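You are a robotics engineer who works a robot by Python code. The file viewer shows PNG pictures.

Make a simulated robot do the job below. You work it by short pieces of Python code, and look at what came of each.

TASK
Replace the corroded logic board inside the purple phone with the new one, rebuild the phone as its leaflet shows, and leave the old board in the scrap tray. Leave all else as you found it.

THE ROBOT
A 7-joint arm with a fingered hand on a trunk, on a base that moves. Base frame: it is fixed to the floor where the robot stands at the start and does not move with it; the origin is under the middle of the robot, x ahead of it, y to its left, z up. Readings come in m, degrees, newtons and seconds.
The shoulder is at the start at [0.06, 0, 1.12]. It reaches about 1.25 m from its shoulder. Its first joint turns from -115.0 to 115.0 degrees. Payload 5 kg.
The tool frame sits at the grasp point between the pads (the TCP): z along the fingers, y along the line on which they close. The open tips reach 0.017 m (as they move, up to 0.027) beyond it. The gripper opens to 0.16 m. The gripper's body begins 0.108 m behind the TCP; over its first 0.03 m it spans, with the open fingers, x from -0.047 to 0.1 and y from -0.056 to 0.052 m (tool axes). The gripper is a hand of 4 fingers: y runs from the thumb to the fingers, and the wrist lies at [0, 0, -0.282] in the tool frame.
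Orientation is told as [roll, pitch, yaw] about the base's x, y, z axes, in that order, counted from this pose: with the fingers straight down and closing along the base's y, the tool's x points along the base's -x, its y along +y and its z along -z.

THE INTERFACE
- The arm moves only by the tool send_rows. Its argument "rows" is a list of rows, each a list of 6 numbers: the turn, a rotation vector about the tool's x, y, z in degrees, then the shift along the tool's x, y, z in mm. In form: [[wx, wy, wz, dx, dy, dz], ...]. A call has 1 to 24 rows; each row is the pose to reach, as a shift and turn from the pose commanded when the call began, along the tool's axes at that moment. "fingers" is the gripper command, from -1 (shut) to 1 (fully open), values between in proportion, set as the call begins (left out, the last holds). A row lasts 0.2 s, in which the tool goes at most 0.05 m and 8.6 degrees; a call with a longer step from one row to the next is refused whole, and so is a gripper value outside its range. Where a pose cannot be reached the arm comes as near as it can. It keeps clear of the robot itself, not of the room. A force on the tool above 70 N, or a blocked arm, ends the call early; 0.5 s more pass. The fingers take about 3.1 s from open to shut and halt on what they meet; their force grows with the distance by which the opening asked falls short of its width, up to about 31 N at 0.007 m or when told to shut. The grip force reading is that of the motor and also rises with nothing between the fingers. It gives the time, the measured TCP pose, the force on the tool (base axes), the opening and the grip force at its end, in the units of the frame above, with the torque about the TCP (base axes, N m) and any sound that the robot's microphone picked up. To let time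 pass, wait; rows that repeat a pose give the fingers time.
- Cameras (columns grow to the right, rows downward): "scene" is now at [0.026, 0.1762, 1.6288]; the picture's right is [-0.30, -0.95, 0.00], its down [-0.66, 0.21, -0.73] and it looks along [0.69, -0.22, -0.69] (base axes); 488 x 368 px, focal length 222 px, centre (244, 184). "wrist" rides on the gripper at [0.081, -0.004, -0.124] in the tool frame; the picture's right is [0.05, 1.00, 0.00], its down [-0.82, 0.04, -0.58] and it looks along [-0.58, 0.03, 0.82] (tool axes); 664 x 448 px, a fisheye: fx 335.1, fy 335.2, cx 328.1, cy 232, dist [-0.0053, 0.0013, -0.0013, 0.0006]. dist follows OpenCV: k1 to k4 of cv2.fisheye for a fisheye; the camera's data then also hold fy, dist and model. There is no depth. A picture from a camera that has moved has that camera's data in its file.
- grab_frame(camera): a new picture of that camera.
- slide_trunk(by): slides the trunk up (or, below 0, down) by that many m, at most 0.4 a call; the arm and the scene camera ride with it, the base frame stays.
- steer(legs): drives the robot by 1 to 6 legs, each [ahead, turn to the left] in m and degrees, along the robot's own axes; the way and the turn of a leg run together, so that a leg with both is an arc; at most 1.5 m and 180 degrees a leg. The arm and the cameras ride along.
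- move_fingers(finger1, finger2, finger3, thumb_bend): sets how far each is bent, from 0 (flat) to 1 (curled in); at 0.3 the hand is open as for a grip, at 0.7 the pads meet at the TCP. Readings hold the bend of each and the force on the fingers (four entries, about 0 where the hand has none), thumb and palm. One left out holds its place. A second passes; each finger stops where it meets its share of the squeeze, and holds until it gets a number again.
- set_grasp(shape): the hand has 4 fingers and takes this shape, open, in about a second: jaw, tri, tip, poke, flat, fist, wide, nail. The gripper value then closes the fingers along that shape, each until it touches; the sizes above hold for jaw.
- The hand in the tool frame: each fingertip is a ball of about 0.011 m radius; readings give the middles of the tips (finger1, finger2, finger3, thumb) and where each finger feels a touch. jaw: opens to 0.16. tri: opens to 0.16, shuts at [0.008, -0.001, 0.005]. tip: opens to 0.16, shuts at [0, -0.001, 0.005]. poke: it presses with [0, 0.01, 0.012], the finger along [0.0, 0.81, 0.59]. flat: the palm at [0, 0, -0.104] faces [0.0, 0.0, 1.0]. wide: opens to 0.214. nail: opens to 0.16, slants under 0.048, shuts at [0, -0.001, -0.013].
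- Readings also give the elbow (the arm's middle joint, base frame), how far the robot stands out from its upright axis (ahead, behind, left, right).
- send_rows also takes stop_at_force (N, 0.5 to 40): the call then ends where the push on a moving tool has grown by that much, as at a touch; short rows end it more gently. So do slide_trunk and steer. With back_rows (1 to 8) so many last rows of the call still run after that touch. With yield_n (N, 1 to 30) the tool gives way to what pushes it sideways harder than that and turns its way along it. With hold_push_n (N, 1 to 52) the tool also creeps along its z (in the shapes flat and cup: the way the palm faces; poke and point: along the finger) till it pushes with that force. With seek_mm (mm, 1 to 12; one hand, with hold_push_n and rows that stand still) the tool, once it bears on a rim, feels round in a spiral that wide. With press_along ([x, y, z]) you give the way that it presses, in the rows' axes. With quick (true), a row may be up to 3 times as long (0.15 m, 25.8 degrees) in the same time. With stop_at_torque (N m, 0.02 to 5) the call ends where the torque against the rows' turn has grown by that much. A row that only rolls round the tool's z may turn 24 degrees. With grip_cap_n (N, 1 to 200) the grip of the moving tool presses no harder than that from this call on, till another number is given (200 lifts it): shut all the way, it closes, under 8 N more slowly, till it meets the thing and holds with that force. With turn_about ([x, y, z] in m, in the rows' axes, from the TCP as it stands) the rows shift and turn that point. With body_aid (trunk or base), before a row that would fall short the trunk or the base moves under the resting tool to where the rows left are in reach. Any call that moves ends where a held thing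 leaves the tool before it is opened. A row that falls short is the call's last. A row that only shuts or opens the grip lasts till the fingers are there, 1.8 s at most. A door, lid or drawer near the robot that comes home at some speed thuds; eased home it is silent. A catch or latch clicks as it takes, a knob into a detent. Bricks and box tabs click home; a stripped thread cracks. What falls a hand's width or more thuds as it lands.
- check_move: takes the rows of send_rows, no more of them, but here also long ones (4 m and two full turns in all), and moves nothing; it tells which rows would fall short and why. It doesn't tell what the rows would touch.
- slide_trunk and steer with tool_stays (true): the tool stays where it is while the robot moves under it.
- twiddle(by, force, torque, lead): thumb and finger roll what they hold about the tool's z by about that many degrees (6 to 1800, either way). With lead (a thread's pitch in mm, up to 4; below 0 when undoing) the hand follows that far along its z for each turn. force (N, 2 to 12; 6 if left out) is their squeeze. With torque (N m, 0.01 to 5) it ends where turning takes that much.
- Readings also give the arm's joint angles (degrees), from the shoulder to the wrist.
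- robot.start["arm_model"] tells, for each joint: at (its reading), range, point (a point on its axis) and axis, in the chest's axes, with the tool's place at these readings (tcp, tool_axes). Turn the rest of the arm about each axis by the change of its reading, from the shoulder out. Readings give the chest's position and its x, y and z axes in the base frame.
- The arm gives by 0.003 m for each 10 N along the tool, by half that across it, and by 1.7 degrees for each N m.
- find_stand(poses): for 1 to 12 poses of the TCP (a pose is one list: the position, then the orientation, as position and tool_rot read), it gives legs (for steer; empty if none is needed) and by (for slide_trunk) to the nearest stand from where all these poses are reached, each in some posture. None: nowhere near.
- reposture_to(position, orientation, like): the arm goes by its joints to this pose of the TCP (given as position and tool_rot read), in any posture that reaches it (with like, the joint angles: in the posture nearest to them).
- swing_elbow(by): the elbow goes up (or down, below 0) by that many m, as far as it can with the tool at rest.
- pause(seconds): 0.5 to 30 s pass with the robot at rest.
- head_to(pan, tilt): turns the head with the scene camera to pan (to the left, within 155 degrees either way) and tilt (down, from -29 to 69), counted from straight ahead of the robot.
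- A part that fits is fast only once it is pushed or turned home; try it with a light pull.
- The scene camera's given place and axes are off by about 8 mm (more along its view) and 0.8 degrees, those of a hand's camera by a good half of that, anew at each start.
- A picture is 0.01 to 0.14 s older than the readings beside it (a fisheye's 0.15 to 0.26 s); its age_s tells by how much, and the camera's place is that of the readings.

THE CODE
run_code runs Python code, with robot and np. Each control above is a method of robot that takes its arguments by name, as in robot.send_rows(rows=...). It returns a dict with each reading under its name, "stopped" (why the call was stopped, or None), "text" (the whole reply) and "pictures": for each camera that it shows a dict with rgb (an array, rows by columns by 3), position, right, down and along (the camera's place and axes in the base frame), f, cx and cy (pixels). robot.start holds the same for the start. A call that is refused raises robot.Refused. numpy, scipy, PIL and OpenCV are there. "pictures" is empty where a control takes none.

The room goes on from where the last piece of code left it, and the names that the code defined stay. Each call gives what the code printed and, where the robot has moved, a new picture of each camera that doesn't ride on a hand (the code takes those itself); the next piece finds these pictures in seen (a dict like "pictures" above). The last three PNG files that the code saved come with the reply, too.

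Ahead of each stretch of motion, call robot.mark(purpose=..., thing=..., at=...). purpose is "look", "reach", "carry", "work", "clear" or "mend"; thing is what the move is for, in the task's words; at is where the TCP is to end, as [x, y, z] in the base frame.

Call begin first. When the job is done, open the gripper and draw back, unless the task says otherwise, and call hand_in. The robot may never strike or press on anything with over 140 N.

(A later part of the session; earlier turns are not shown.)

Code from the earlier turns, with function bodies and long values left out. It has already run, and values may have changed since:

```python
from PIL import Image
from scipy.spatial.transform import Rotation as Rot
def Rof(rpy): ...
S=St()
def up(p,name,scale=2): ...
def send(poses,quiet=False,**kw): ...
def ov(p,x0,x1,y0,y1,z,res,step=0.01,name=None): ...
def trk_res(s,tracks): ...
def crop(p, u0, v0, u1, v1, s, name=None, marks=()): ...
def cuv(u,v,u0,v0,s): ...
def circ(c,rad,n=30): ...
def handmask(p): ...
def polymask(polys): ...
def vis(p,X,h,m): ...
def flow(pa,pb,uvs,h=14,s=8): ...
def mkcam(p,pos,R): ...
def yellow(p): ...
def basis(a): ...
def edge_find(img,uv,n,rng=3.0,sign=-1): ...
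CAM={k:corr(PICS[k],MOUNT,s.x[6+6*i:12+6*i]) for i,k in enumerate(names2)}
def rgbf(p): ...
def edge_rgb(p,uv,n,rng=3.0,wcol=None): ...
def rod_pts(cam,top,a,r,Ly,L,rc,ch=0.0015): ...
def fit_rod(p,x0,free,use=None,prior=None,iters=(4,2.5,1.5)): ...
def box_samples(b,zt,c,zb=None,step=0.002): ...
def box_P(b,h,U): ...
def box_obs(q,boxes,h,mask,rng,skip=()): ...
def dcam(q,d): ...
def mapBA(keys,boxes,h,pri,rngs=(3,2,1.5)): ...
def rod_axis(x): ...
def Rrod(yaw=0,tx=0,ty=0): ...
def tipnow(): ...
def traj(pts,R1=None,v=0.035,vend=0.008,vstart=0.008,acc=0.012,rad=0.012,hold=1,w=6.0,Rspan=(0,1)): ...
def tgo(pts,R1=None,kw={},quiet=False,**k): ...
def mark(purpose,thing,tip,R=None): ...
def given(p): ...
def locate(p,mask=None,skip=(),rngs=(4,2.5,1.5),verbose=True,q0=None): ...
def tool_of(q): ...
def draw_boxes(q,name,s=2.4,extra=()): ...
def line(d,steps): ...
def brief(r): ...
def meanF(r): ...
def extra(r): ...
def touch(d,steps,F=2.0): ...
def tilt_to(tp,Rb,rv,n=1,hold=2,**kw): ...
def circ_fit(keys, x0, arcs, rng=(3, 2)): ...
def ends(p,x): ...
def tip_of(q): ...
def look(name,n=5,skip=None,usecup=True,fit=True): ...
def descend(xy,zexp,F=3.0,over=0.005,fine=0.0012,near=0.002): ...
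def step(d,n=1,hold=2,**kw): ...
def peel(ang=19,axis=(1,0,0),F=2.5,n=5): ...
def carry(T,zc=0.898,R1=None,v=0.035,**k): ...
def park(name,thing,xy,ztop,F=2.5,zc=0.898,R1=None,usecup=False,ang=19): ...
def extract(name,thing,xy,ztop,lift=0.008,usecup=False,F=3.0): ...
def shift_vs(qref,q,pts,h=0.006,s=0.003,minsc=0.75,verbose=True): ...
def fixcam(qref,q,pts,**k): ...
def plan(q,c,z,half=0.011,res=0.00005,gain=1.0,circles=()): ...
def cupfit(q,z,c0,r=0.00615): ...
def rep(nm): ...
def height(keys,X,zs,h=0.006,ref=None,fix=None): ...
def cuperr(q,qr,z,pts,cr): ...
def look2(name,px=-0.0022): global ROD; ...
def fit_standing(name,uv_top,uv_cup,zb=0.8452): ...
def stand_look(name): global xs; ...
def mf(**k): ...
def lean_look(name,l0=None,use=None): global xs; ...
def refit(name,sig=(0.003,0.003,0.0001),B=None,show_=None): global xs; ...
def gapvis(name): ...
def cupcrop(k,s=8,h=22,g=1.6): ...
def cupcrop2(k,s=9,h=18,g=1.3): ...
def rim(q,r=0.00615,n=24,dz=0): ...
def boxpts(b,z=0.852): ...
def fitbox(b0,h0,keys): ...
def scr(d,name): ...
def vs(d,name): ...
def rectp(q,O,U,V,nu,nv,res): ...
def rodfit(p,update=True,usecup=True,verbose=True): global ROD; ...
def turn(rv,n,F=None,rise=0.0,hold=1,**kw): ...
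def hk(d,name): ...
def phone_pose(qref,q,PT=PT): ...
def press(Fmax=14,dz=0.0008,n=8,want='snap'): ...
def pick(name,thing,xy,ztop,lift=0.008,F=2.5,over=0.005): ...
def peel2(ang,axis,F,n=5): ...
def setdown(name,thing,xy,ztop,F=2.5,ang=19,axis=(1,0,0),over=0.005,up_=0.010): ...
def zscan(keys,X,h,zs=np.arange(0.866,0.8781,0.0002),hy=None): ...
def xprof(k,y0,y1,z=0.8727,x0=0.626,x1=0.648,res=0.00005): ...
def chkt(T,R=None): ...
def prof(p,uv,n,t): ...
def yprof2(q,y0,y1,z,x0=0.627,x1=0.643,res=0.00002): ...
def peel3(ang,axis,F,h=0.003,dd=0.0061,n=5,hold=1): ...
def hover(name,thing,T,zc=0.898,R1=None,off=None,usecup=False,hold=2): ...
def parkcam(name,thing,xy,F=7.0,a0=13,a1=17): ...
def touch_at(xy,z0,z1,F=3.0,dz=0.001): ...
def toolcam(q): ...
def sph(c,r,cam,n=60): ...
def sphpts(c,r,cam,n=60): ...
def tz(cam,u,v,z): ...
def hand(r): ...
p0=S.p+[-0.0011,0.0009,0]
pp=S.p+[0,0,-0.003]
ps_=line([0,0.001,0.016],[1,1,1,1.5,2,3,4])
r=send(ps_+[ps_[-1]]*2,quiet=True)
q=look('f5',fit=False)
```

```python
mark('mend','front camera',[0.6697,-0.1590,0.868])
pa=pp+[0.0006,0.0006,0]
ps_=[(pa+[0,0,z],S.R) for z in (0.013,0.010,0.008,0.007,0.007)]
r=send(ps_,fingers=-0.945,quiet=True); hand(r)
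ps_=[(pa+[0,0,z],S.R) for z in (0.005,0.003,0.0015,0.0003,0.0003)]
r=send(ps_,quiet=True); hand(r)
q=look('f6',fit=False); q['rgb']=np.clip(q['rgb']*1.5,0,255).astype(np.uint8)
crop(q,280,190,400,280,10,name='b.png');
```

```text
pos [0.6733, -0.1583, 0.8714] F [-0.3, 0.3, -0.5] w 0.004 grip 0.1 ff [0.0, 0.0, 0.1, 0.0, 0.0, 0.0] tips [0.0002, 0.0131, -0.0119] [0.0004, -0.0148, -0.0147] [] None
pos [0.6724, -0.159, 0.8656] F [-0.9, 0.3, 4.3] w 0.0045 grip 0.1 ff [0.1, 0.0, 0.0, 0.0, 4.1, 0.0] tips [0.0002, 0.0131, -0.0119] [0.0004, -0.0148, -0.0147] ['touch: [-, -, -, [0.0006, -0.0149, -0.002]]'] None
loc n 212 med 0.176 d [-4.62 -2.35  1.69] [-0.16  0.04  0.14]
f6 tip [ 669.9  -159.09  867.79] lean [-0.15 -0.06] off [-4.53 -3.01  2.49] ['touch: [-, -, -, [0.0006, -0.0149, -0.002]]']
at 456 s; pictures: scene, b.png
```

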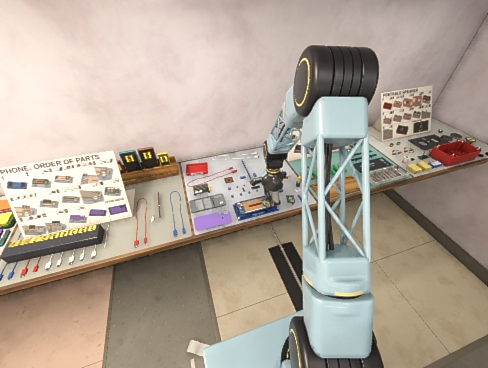

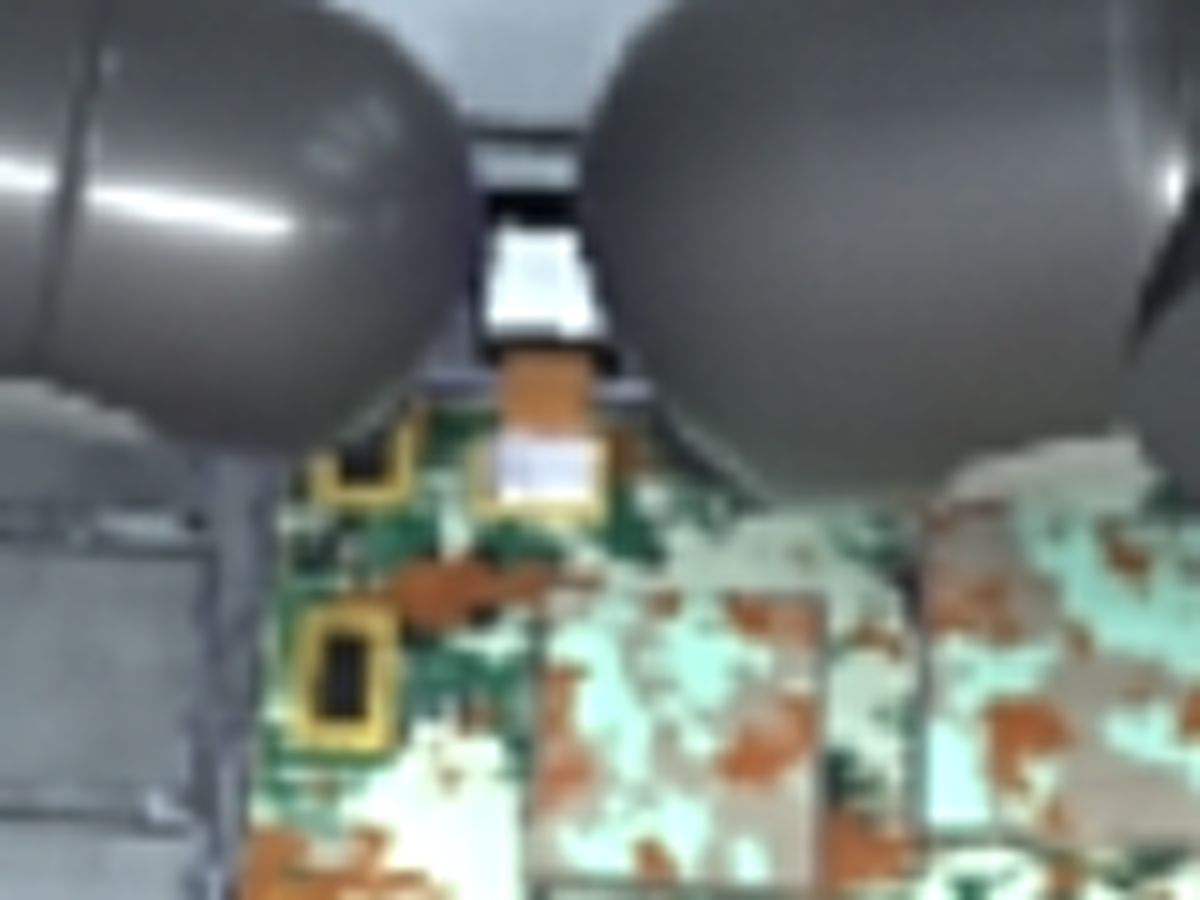

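```python
pp=S.p.copy()
r=send([(pp,S.R)]*6,fingers=-1,grip_cap_n=7,quiet=True); hand(r); print(r['bend'])
q=look('f7',fit=False); q['rgb']=np.clip(q['rgb']*1.5,0,255).astype(np.uint8)
crop(q,280,190,400,280,10,name='b.png');
```

```text
pos [0.6726, -0.1591, 0.8656] F [-1.6, 0.3, 3.9] w 0.0 grip 7.4 ff [0.0, 6.5, 0.1, 0.0, 9.4, 0.1] tips [-0.0002, 0.0106, -0.011] [0.0007, -0.0132, -0.0145] ['touch: [-, [-0.003, 0.0028, -0.0021], -, [-0.0016, -0.0089, -0.0023]]'] None
[0.2, 0.74, 0.19, 0.86]
loc n 217 med 0.167 d [-4.64 -2.44  1.35] [-0.17  0.07  0.14]
f7 tip [ 669.93 -159.28  867.45] lean [-0.18 -0.06] off [-4.5  -3.2   2.15] ['touch: [-, [-0.003, 0.0028, -0.0021], -, [-0.0016, -0.0089, -0.0023]]']
at 458 s; pictures: scene, b.png
```

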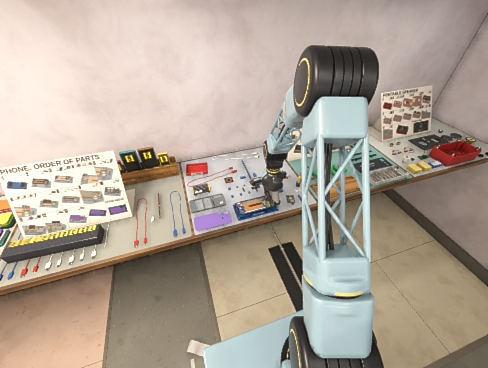

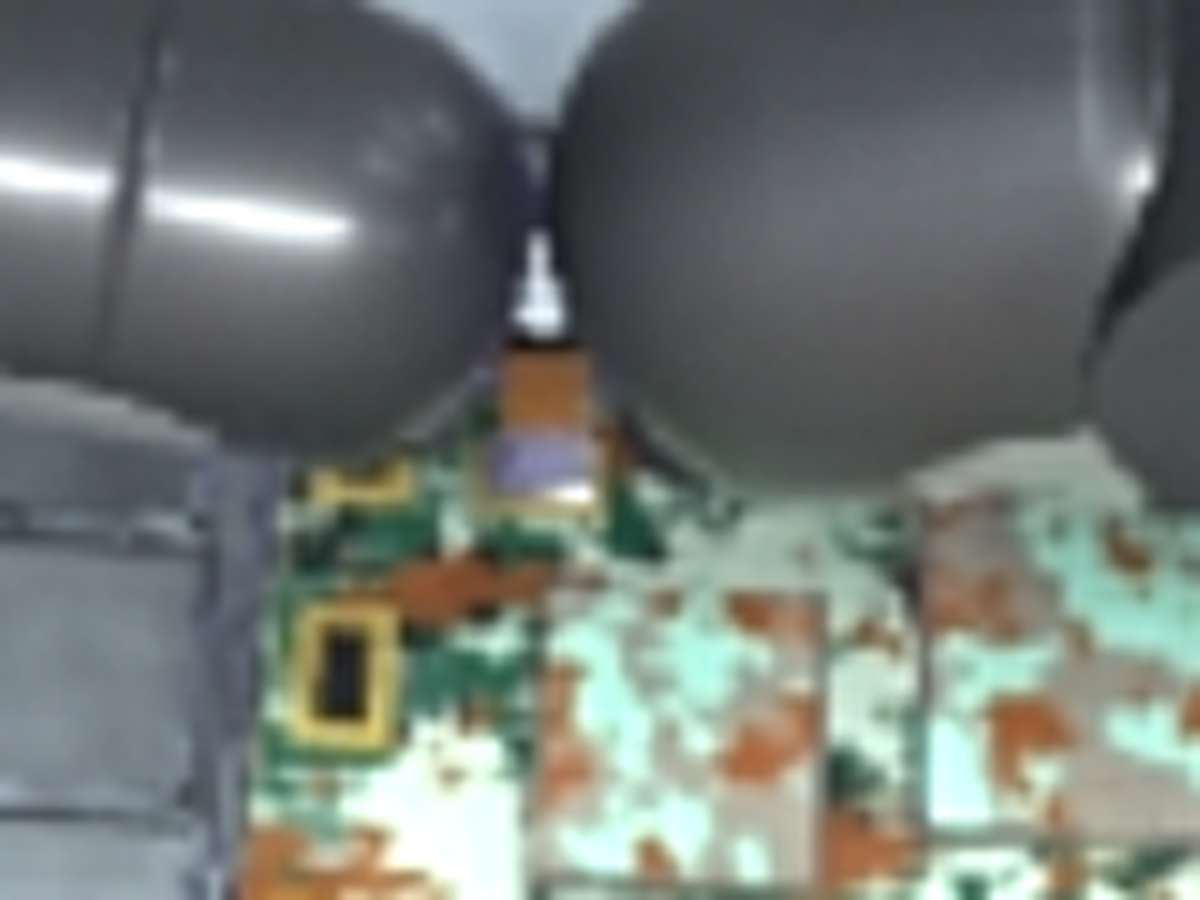

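```python
r=send([(pp+[0,0,z],S.R) for z in (0.0007,0.0015,0.0015,0.0015)],quiet=True); hand(r)
q=look('f8',fit=False); q['rgb']=np.clip(q['rgb']*1.5,0,255).astype(np.uint8)
crop(q,280,190,400,280,10,name='b.png');
```

```text
pos [0.6727, -0.159, 0.8661] F [0.6, -0.3, 1.4] w 0.0 grip 7.2 ff [0.0, 5.9, 0.0, 0.0, 6.4, 0.0] tips [-0.0002, 0.0106, -0.011] [0.0007, -0.0132, -0.0145] ['touch: [-, [-0.0033, 0.0032, -0.0017], -, [-0.0028, -0.0045, -0.0029]]', 'heard: pop'] None
loc n 220 med 0.168 d [-4.55 -2.21  1.43] [-0.2   0.09  0.11]
f8 tip [ 670.08 -159.01  867.95] lean [-0.17 -0.08] off [-4.35 -2.93  1.15] ['touch: [-, [-0.0033, 0.0032, -0.0017], -, [-0.0028, -0.0045, -0.0029]]']
at 459 s; pictures: scene, b.png
```

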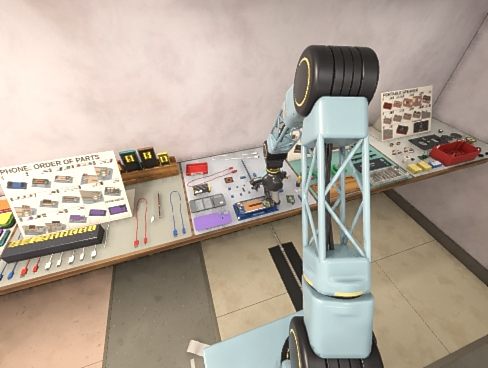

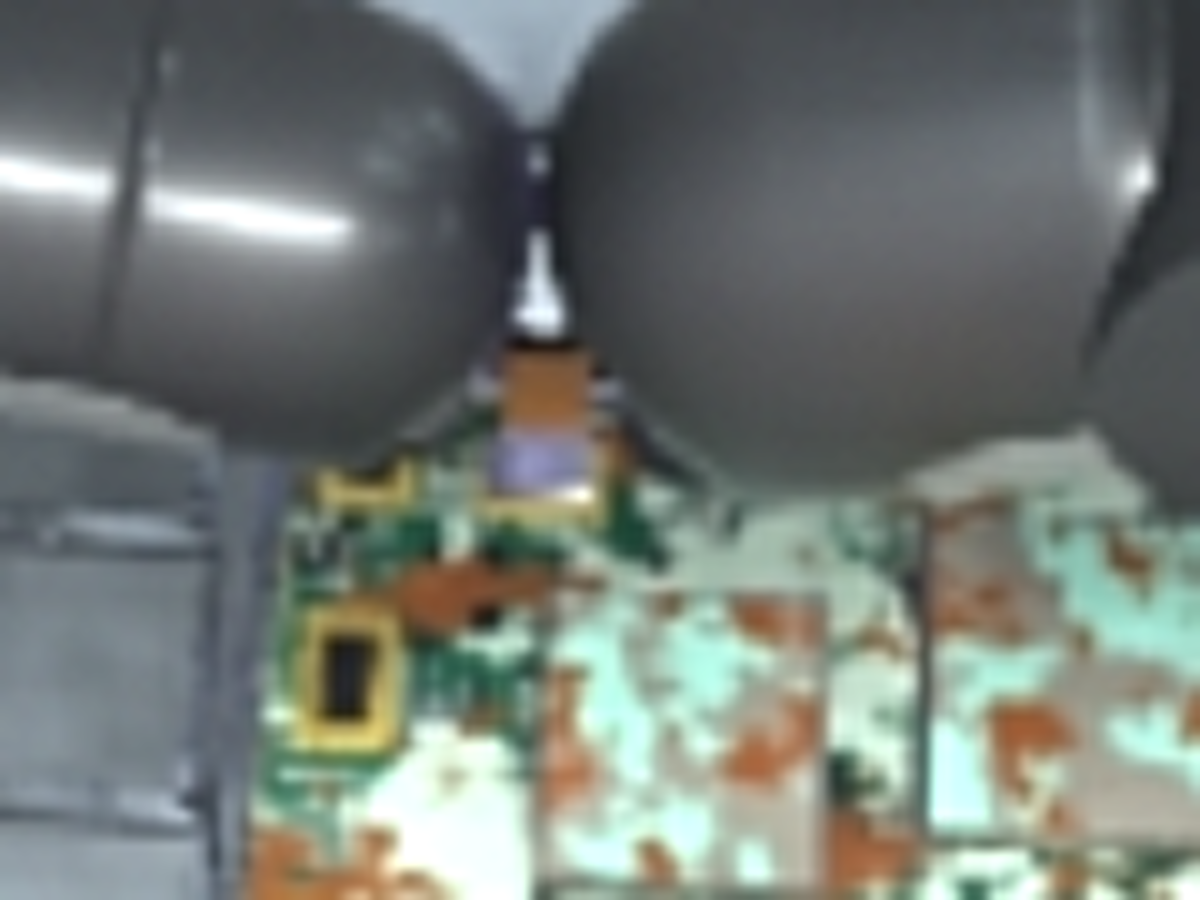

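```python
p1=pp+[0,0,0.0012]
r=send([(p1,S.R)]*4,fingers=-0.95,quiet=True); hand(r)
q=look('f9',fit=False); q['rgb']=np.clip(q['rgb']*1.5,0,255).astype(np.uint8)
crop(q,280,190,400,280,10,name='b.png');
```

```text
pos [0.6728, -0.1589, 0.866] F [0.6, 0.1, 1.6] w 0.0046 grip 0.1 ff [0.1, 0.1, 0.1, 0.0, 1.2, 0.1] tips [0.0008, 0.013, -0.0111] [0.0002, -0.0154, -0.0136] ['touch: [-, -, -, [0.0004, -0.0152, -0.0025]]', 'heard: snap'] None
loc n 218 med 0.166 d [-4.72 -2.54  1.18] [-0.16  0.05  0.15]
f9 tip [ 670.15 -159.13  867.64] lean [-0.14 -0.04] off [-4.28 -3.05  1.14] ['touch: [-, -, -, [0.0004, -0.0152, -0.0025]]']
at 460 s; pictures: scene, b.png
```

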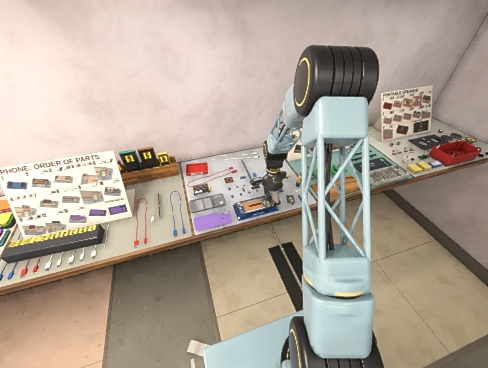

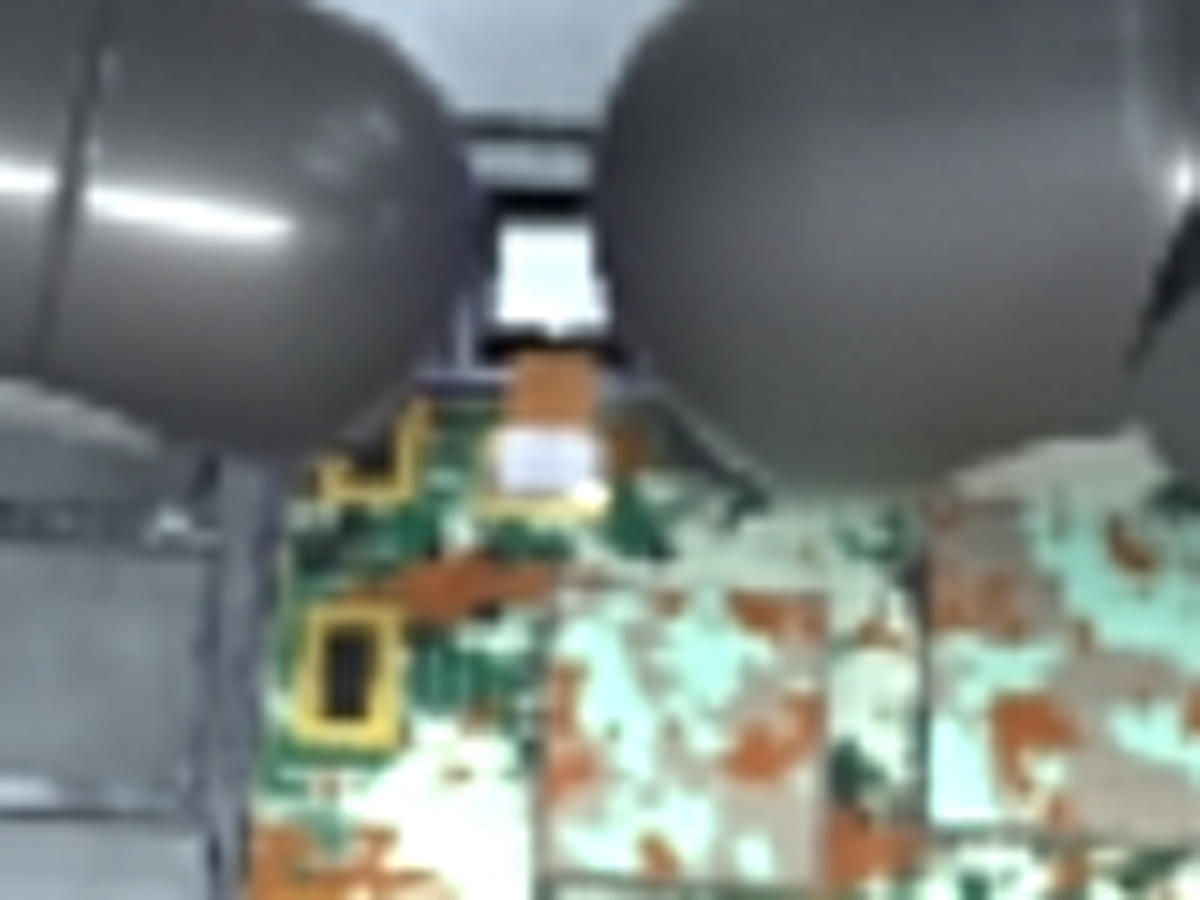

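```python
p1=pp+[0,0,0.0007]
r=send([(p1,S.R)]*6,fingers=-1,grip_cap_n=6,quiet=True); hand(r)
r=send([(p1+[0,0,z],S.R) for z in (0.0005,0.001,0.0015,0.002,0.0025,0.003,0.003)],quiet=True); hand(r)
q=look('f10',fit=False); q['rgb']=np.clip(q['rgb']*1.5,0,255).astype(np.uint8)
crop(q,280,190,400,280,10,name='b.png');
```

```text
pos [0.6726, -0.1589, 0.866] F [0.4, -0.3, 1.4] w 0.0002 grip 6.3 ff [0.1, 5.8, 0.1, 0.0, 6.8, 0.1] tips [-0.0001, 0.0103, -0.0114] [0.0, -0.0123, -0.0133] ['touch: [-, [-0.0016, 0.0035, -0.002], -, [-0.0024, -0.0079, -0.002]]'] None
pos [0.6727, -0.1592, 0.867] F [-0.1, 0.9, -0.5] w 0.0002 grip 6.7 ff [0.1, 5.3, 0.0, 0.0, 5.2, 0.1] tips [-0.0001, 0.0103, -0.0114] [0.0, -0.0123, -0.0133] ['touch: [-, [-0.0031, 0.0028, -0.0023], -, [-0.0033, -0.0045, -0.0016]]', 'heard: pop'] None
loc n 219 med 0.162 d [-2.79 -2.09  0.34] [-0.1   0.08  0.15]
f10 tip [ 669.84 -159.05  868.88] lean [-0.16 -0.03] off [-4.59 -2.98 -0.12] ['touch: [-, [-0.0031, 0.0028, -0.0023], -, [-0.0033, -0.0045, -0.0016]]']
at 464 s; pictures: scene, b.png
```

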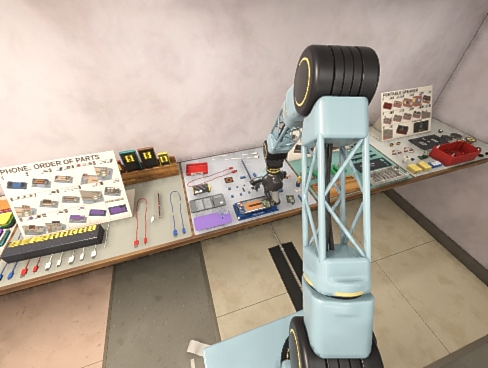

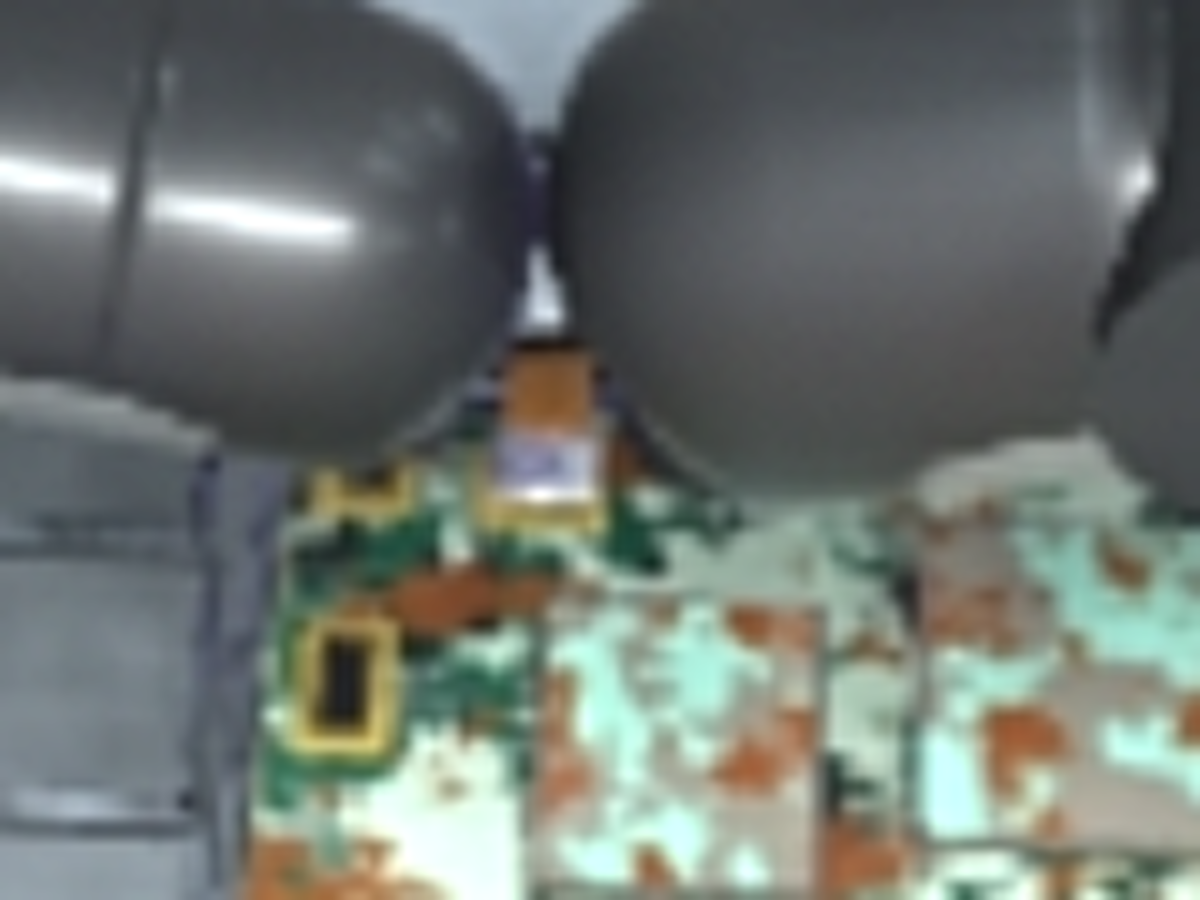

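```python
mark('carry','front camera',[0.6697,-0.159,0.884])
ps_=line([0,0.0005,0.013],[1,1,1.5,2,3,3]); r=send(ps_+[ps_[-1]]*2,quiet=True); hand(r)
q=look('f11',fit=False); up(q,'a.png',2); q['rgb']=np.clip(q['rgb']*1.5,0,255).astype(np.uint8)
crop(q,280,190,400,280,10,name='b.png');
```

```text
pos [0.6745, -0.1579, 0.8827] F [-0.1, 0.2, -0.4] w 0.0002 grip 6.0 ff [0.0, 5.1, 0.1, 0.0, 5.2, 0.0] tips [-0.0001, 0.0103, -0.0114] [0.0, -0.0123, -0.0133] ['touch: [-, [-0.0032, 0.0027, -0.0021], -, [-0.0031, -0.0041, -0.0017]]'] None
loc n 227 med 0.173 d [-3.21 -2.4   1.27] [-0.28  0.05  0.15]
f11 tip [ 670.4 -158.8  882.6] lean [-0.07 -0.08] off [-4.03 -3.23  0.6 ] ['touch: [-, [-0.0032, 0.0027, -0.0021], -, [-0.0031, -0.0041, -0.0017]]']
at 465 s; pictures: scene, a.png, b.png
```

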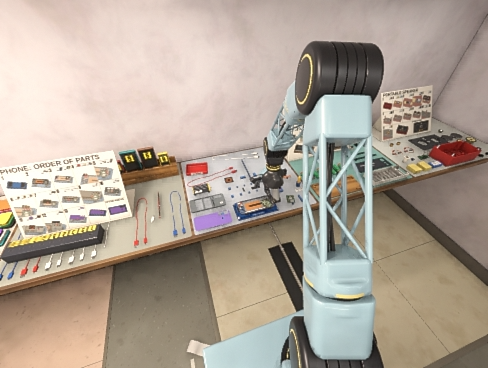

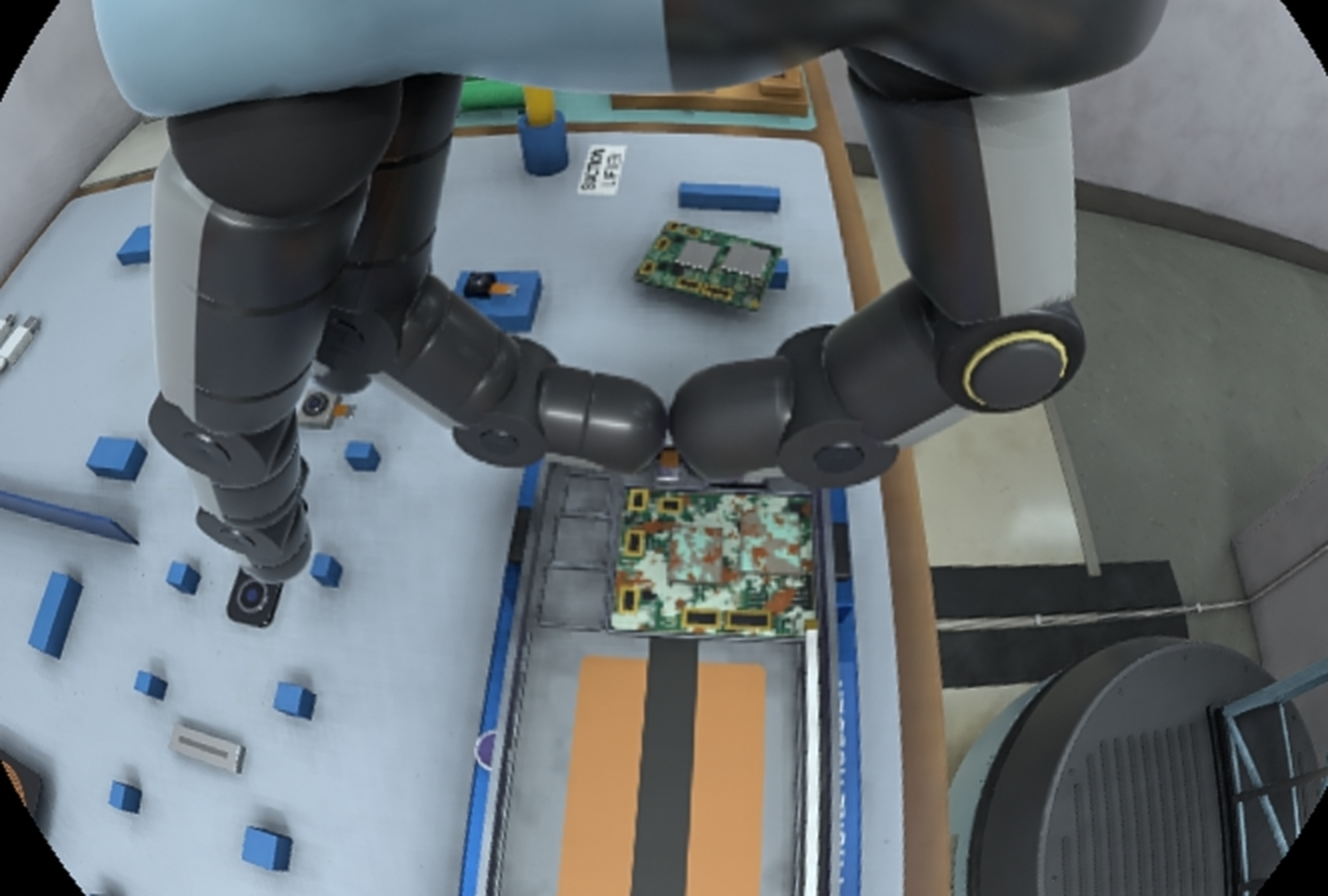

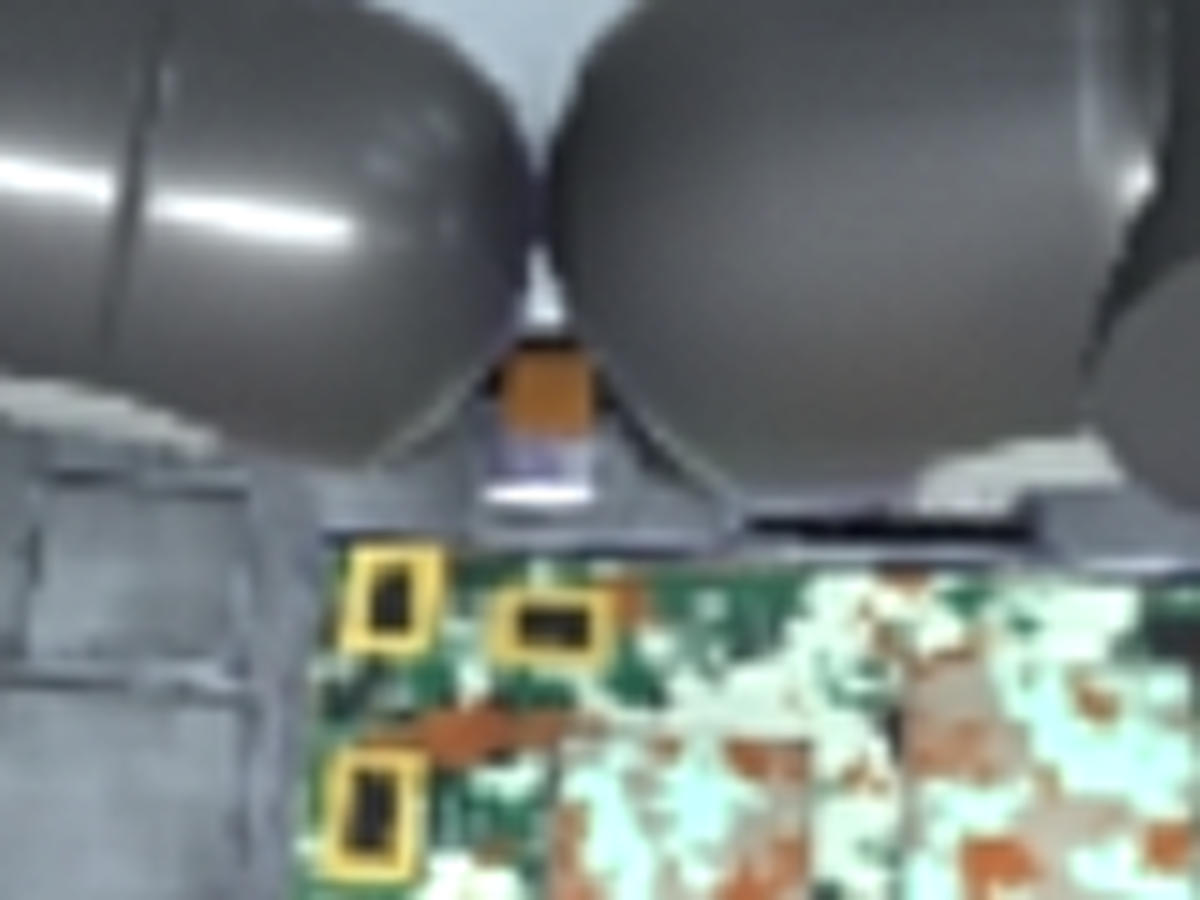

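```python
a=ov(CAM['n11'],0.61,0.79,-0.33,-0.13,0.8535,0.0002); Image.fromarray(a).save('a.png')
a=ov(CAM['f11'],0.61,0.79,-0.33,-0.13,0.8535,0.0002); Image.fromarray(a).save('b.png')
```

```text
at 465 s; pictures: a.png, b.png
```

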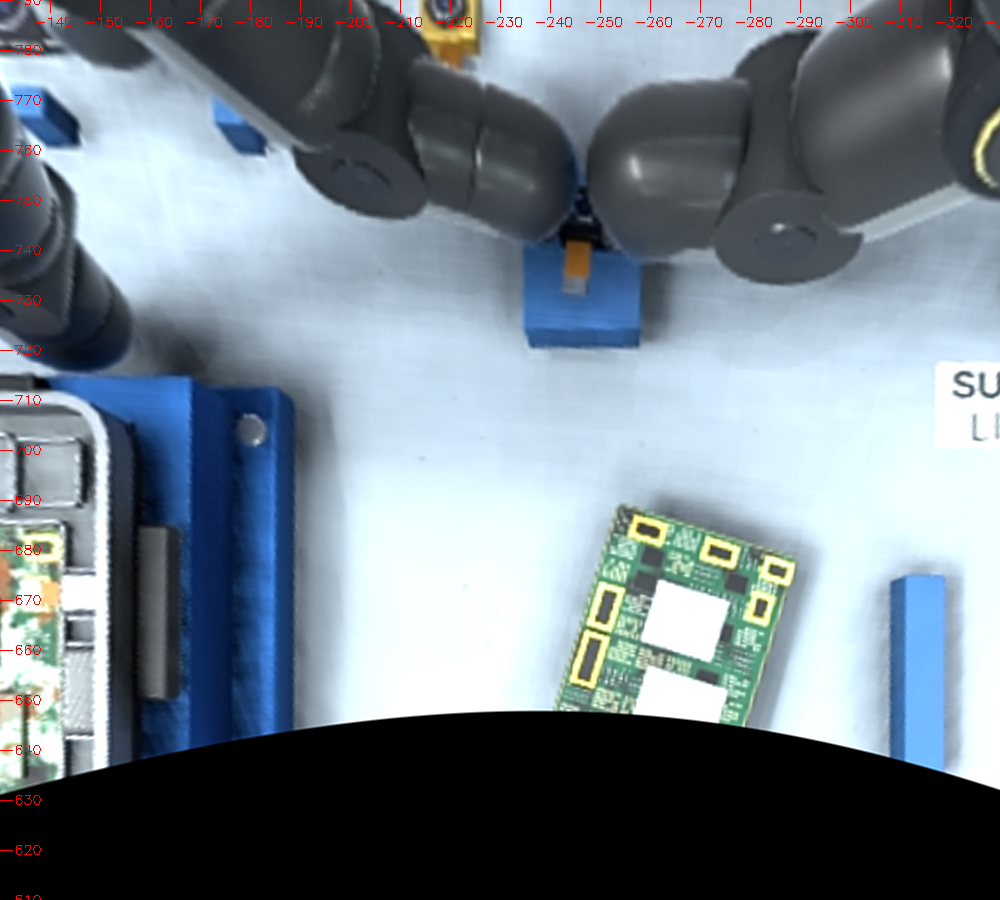

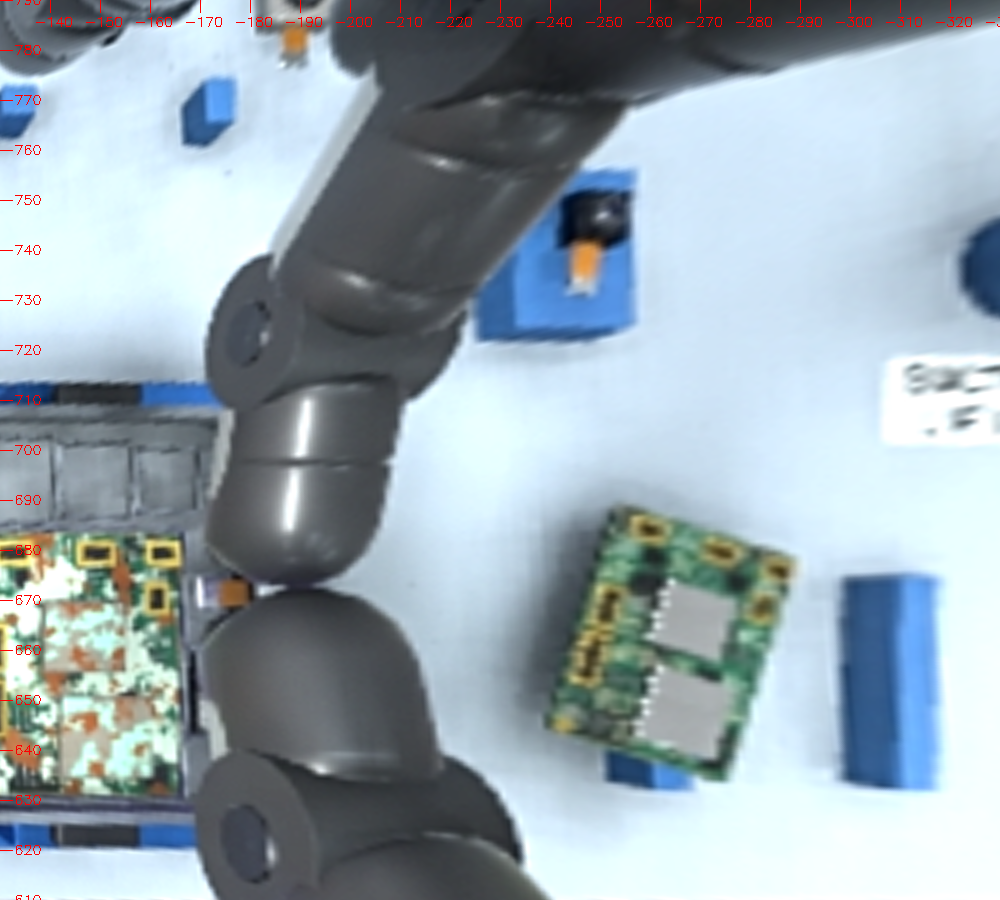

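```python
R1=Rot.from_euler('z',-75,degrees=True).as_matrix()@Rof([7,0,0]); T=np.array([0.655,-0.2105,0.853])
S.off=np.array([-0.004,-0.003,0.0015])
chkt(T-[0,0,0.009],R1)
mark('carry','front camera',[0.655,-0.2105,0.8445],R1)
r=tgo([[0.672,-0.175,0.890],np.array([T[0],T[1],0.885])-S.off,T-S.off],R1,v=0.02,rad=0.012,quiet=True,hold=1,Rspan=(0.05,0.6)); hand(r)
q=look('f12',fit=False); up(q,'a.png',2)
```

```text
[ 0.655 -0.21   0.844] every row is in reach | fingertips at the last pose, as now bent (base frame): [[0.744, -0.156, 0.849], [0.666, -0.208, 0.854], [0.76, -0.214, 0.849], [0.644, -0.214, 0.854]]
pos [0.6586, -0.2105, 0.8494] F [0.5, -0.2, 0.2] w 0.0002 grip 6.7 ff [0.1, 5.1, 0.0, 0.1, 5.1, 0.0] tips [-0.0001, 0.0103, -0.0114] [0.0, -0.0123, -0.0133] ['touch: [-, [-0.0028, 0.0024, -0.0021], -, [-0.0037, -0.0041, -0.0019]]'] None
loc n 118 med 0.167 d [-2.54 -2.02  1.77] [-0.22  0.17  0.09]
f12 tip [ 654.91 -210.79  852.07] lean [6.46 1.86] off [-4.09 -3.29  0.57] ['touch: [-, [-0.0028, 0.0024, -0.0021], -, [-0.0037, -0.0041, -0.0019]]']
at 467 s; pictures: scene, a.png
```

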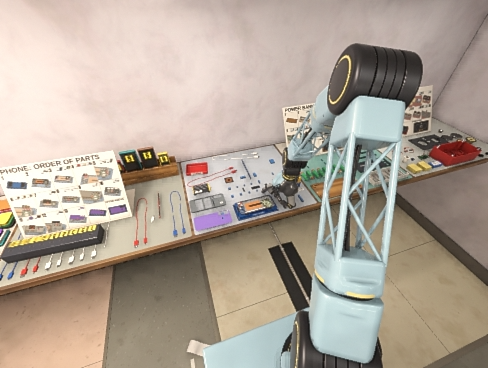

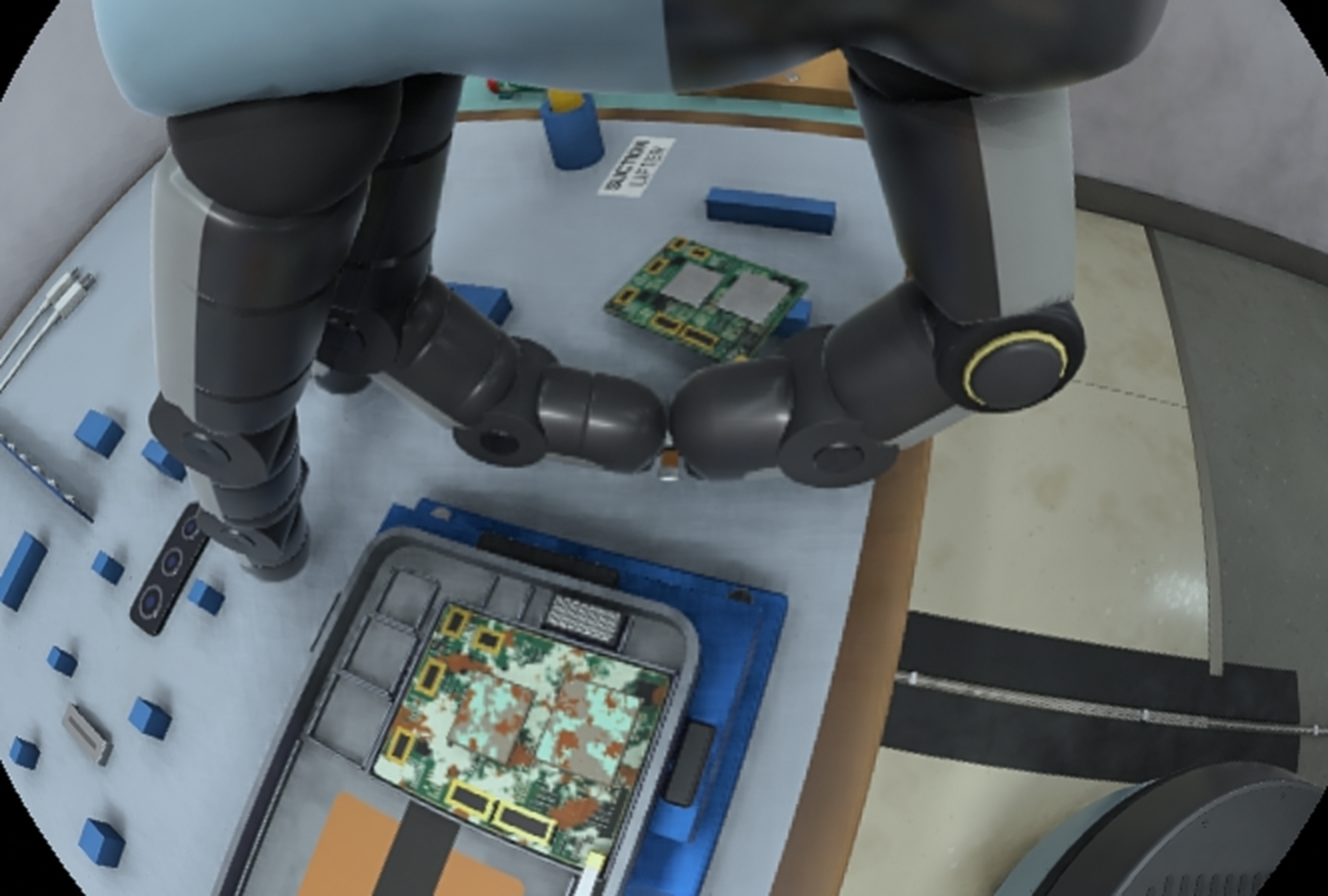

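```python
R2=Rot.from_euler('z',-75,degrees=True).as_matrix()@Rof([8.5,0,0])
t0=tipnow(); ps_=[]
for dz in (0.002,0.004,0.0055,0.0065,0.0075,0.0085,0.0095):
    ps_.append((t0-[0,0,dz]-R2@S.tip,R2))
r=send(ps_,stop_at_force=2.5,quiet=True); hand(r)
S.R=R2
if r['stopped']: S.p[:2]=ps_[-1][0][:2]
q=look('f13',fit=False); q['rgb']=np.clip(q['rgb']*1.5,0,255).astype(np.uint8)
crop(q,280,190,400,280,10,name='b.png');
```

```text
pos [0.6579, -0.2098, 0.8417] F [0.2, 0.4, 0.7] w 0.0002 grip 6.2 ff [0.1, 5.4, 0.1, 0.0, 5.3, 0.0] tips [-0.0001, 0.0103, -0.0114] [0.0, -0.0123, -0.0133] ['touch: [-, [-0.0028, 0.0031, -0.0025], -, [-0.0028, -0.0045, -0.0019]]'] None
loc n 115 med 0.126 d [-2.9  -1.71  1.41] [-0.22  0.05  0.14]
f13 tip [ 655.22 -210.61  844.21] lean [8.06 1.85] off [-3.78 -3.11  2.21] ['touch: [-, [-0.0028, 0.0031, -0.0025], -, [-0.0028, -0.0045, -0.0019]]']
at 469 s; pictures: scene, b.png
```

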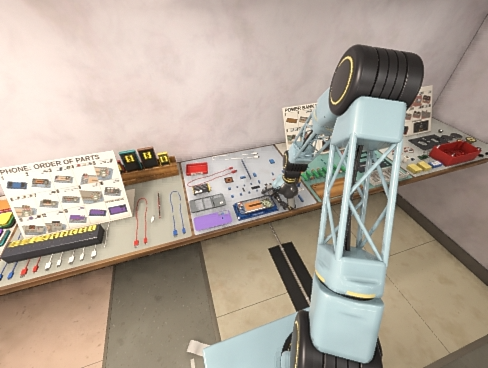

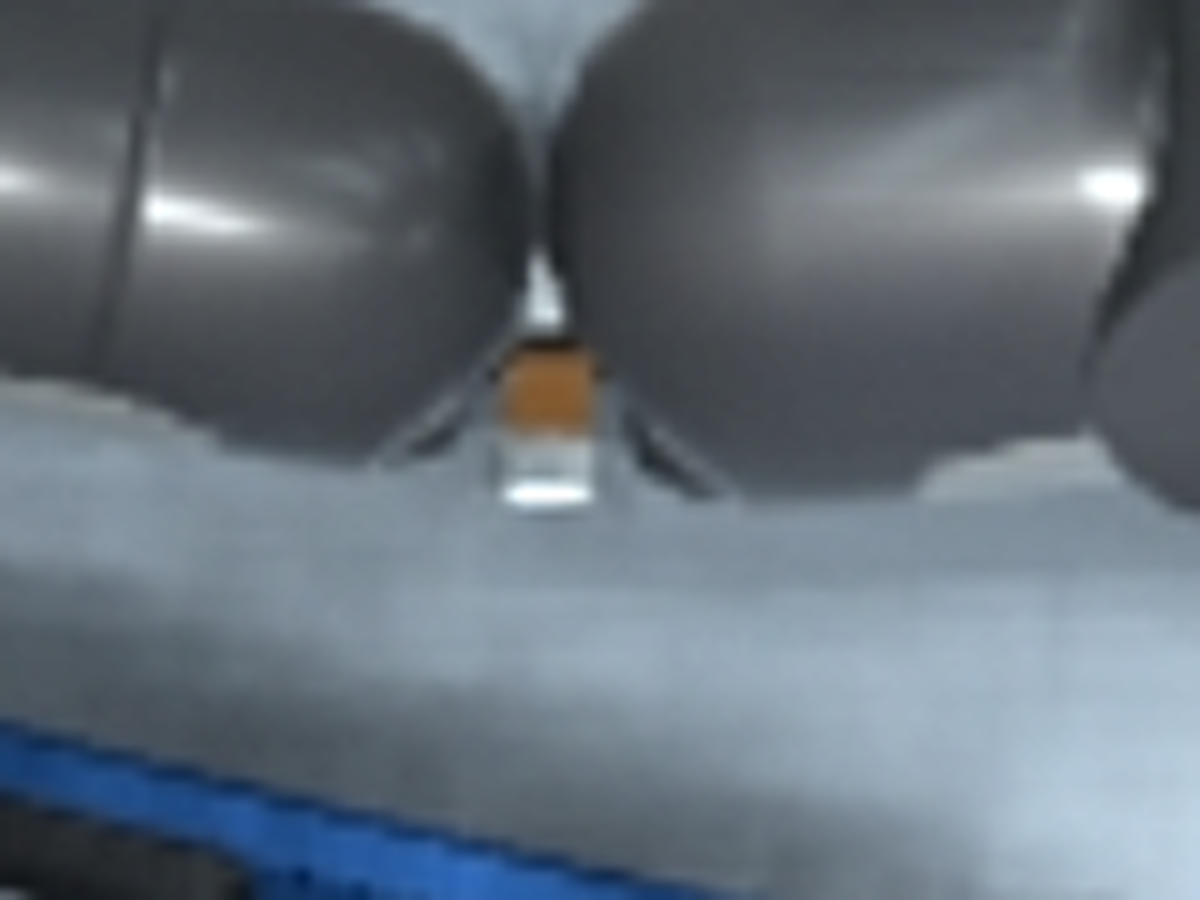

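```python
mark('clear','front camera',[0.655,-0.2105,0.860])
p0=S.p+[0,0,-0.0005]
r=send([(p0,S.R)]*3+[(p0+[0,0,z],S.R) for z in (0.002,0.006,0.012,0.016,0.016)],fingers=-0.86,quiet=True); hand(r)
q=look('f14',fit=False); q['rgb']=np.clip(q['rgb']*1.3,0,255).astype(np.uint8)
crop(q,270,190,410,310,8,name='b.png');
```

```text
pos [0.6581, -0.2106, 0.8574] F [0.4, 0.1, -0.4] w 0.0115 grip 0.0 ff [0.0, 0.1, 0.0, 0.1, 0.0, 0.0] tips [0.0008, 0.0174, -0.0115] [-0.0003, -0.0191, -0.0138] [] None
loc n 130 med 0.129 d [-2.21 -1.91  0.53] [-0.3   0.1   0.02]
f14 tip [ 654.79 -210.2   858.54] lean [8.05 1.9 ] off [-4.21 -2.7   1.04] []
at 472 s; pictures: scene, b.png
```

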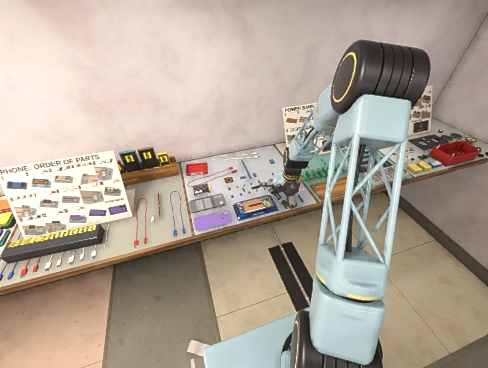

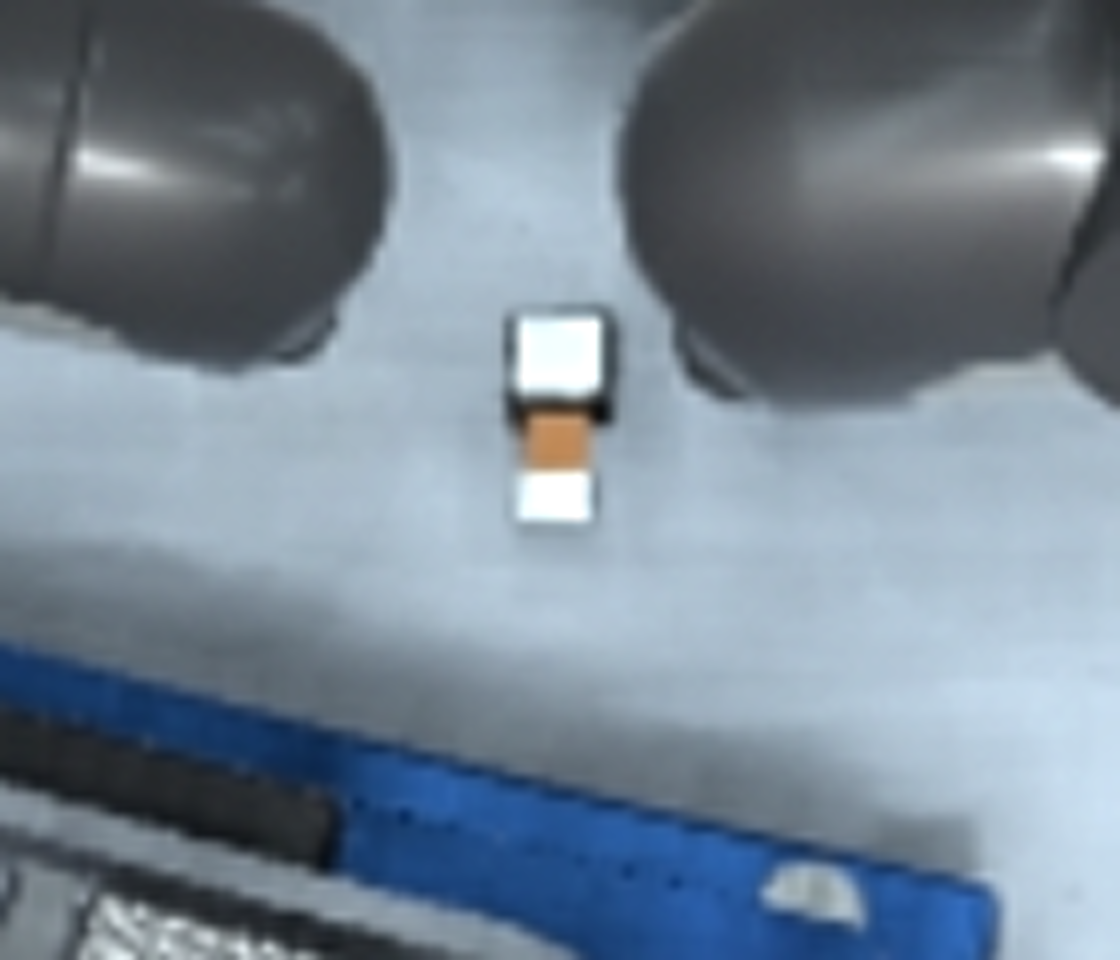

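```python
S.tip=np.array([0.0016,0.0117,-0.0033]); R1=Rof([0,0,-90]); S.off=np.array([-0.004,-0.003,0.0015])
T=np.array([0.6405,-0.076,0.8765])
mark('reach','coax cable',[0.6375,-0.076,0.871],R1)
r=carry(T,0.895,R1,hold=3); hand(r)
q=look('k1',fit=False); up(q,'a.png',2); q['rgb']=np.clip(q['rgb']*1.4,0,255).astype(np.uint8)
crop(q,280,190,400,280,10,name='b.png',marks=[q['tipw']+np.array([[0,d,0] for d in (-0.004,0,0.004)])]);
```

```text
pos [0.6316, -0.0759, 0.8713] F [-0.2, 0.7, 0.4] w 0.0115 grip 0.0 ff [0.0, 0.0, 0.0, 0.1, 0.2, 0.0] tips [0.0008, 0.0174, -0.0115] [-0.0003, -0.0191, -0.0138] [] None
loc n 127 med 0.114 d [-4.4  -3.27  0.95] [-0.3   0.11  0.09]
k1 tip [639.53 -76.05 876.11] lean [-0.16 -0.26] off [-4.97 -3.05  1.11] []
at 474 s; pictures: scene, a.png, b.png
```

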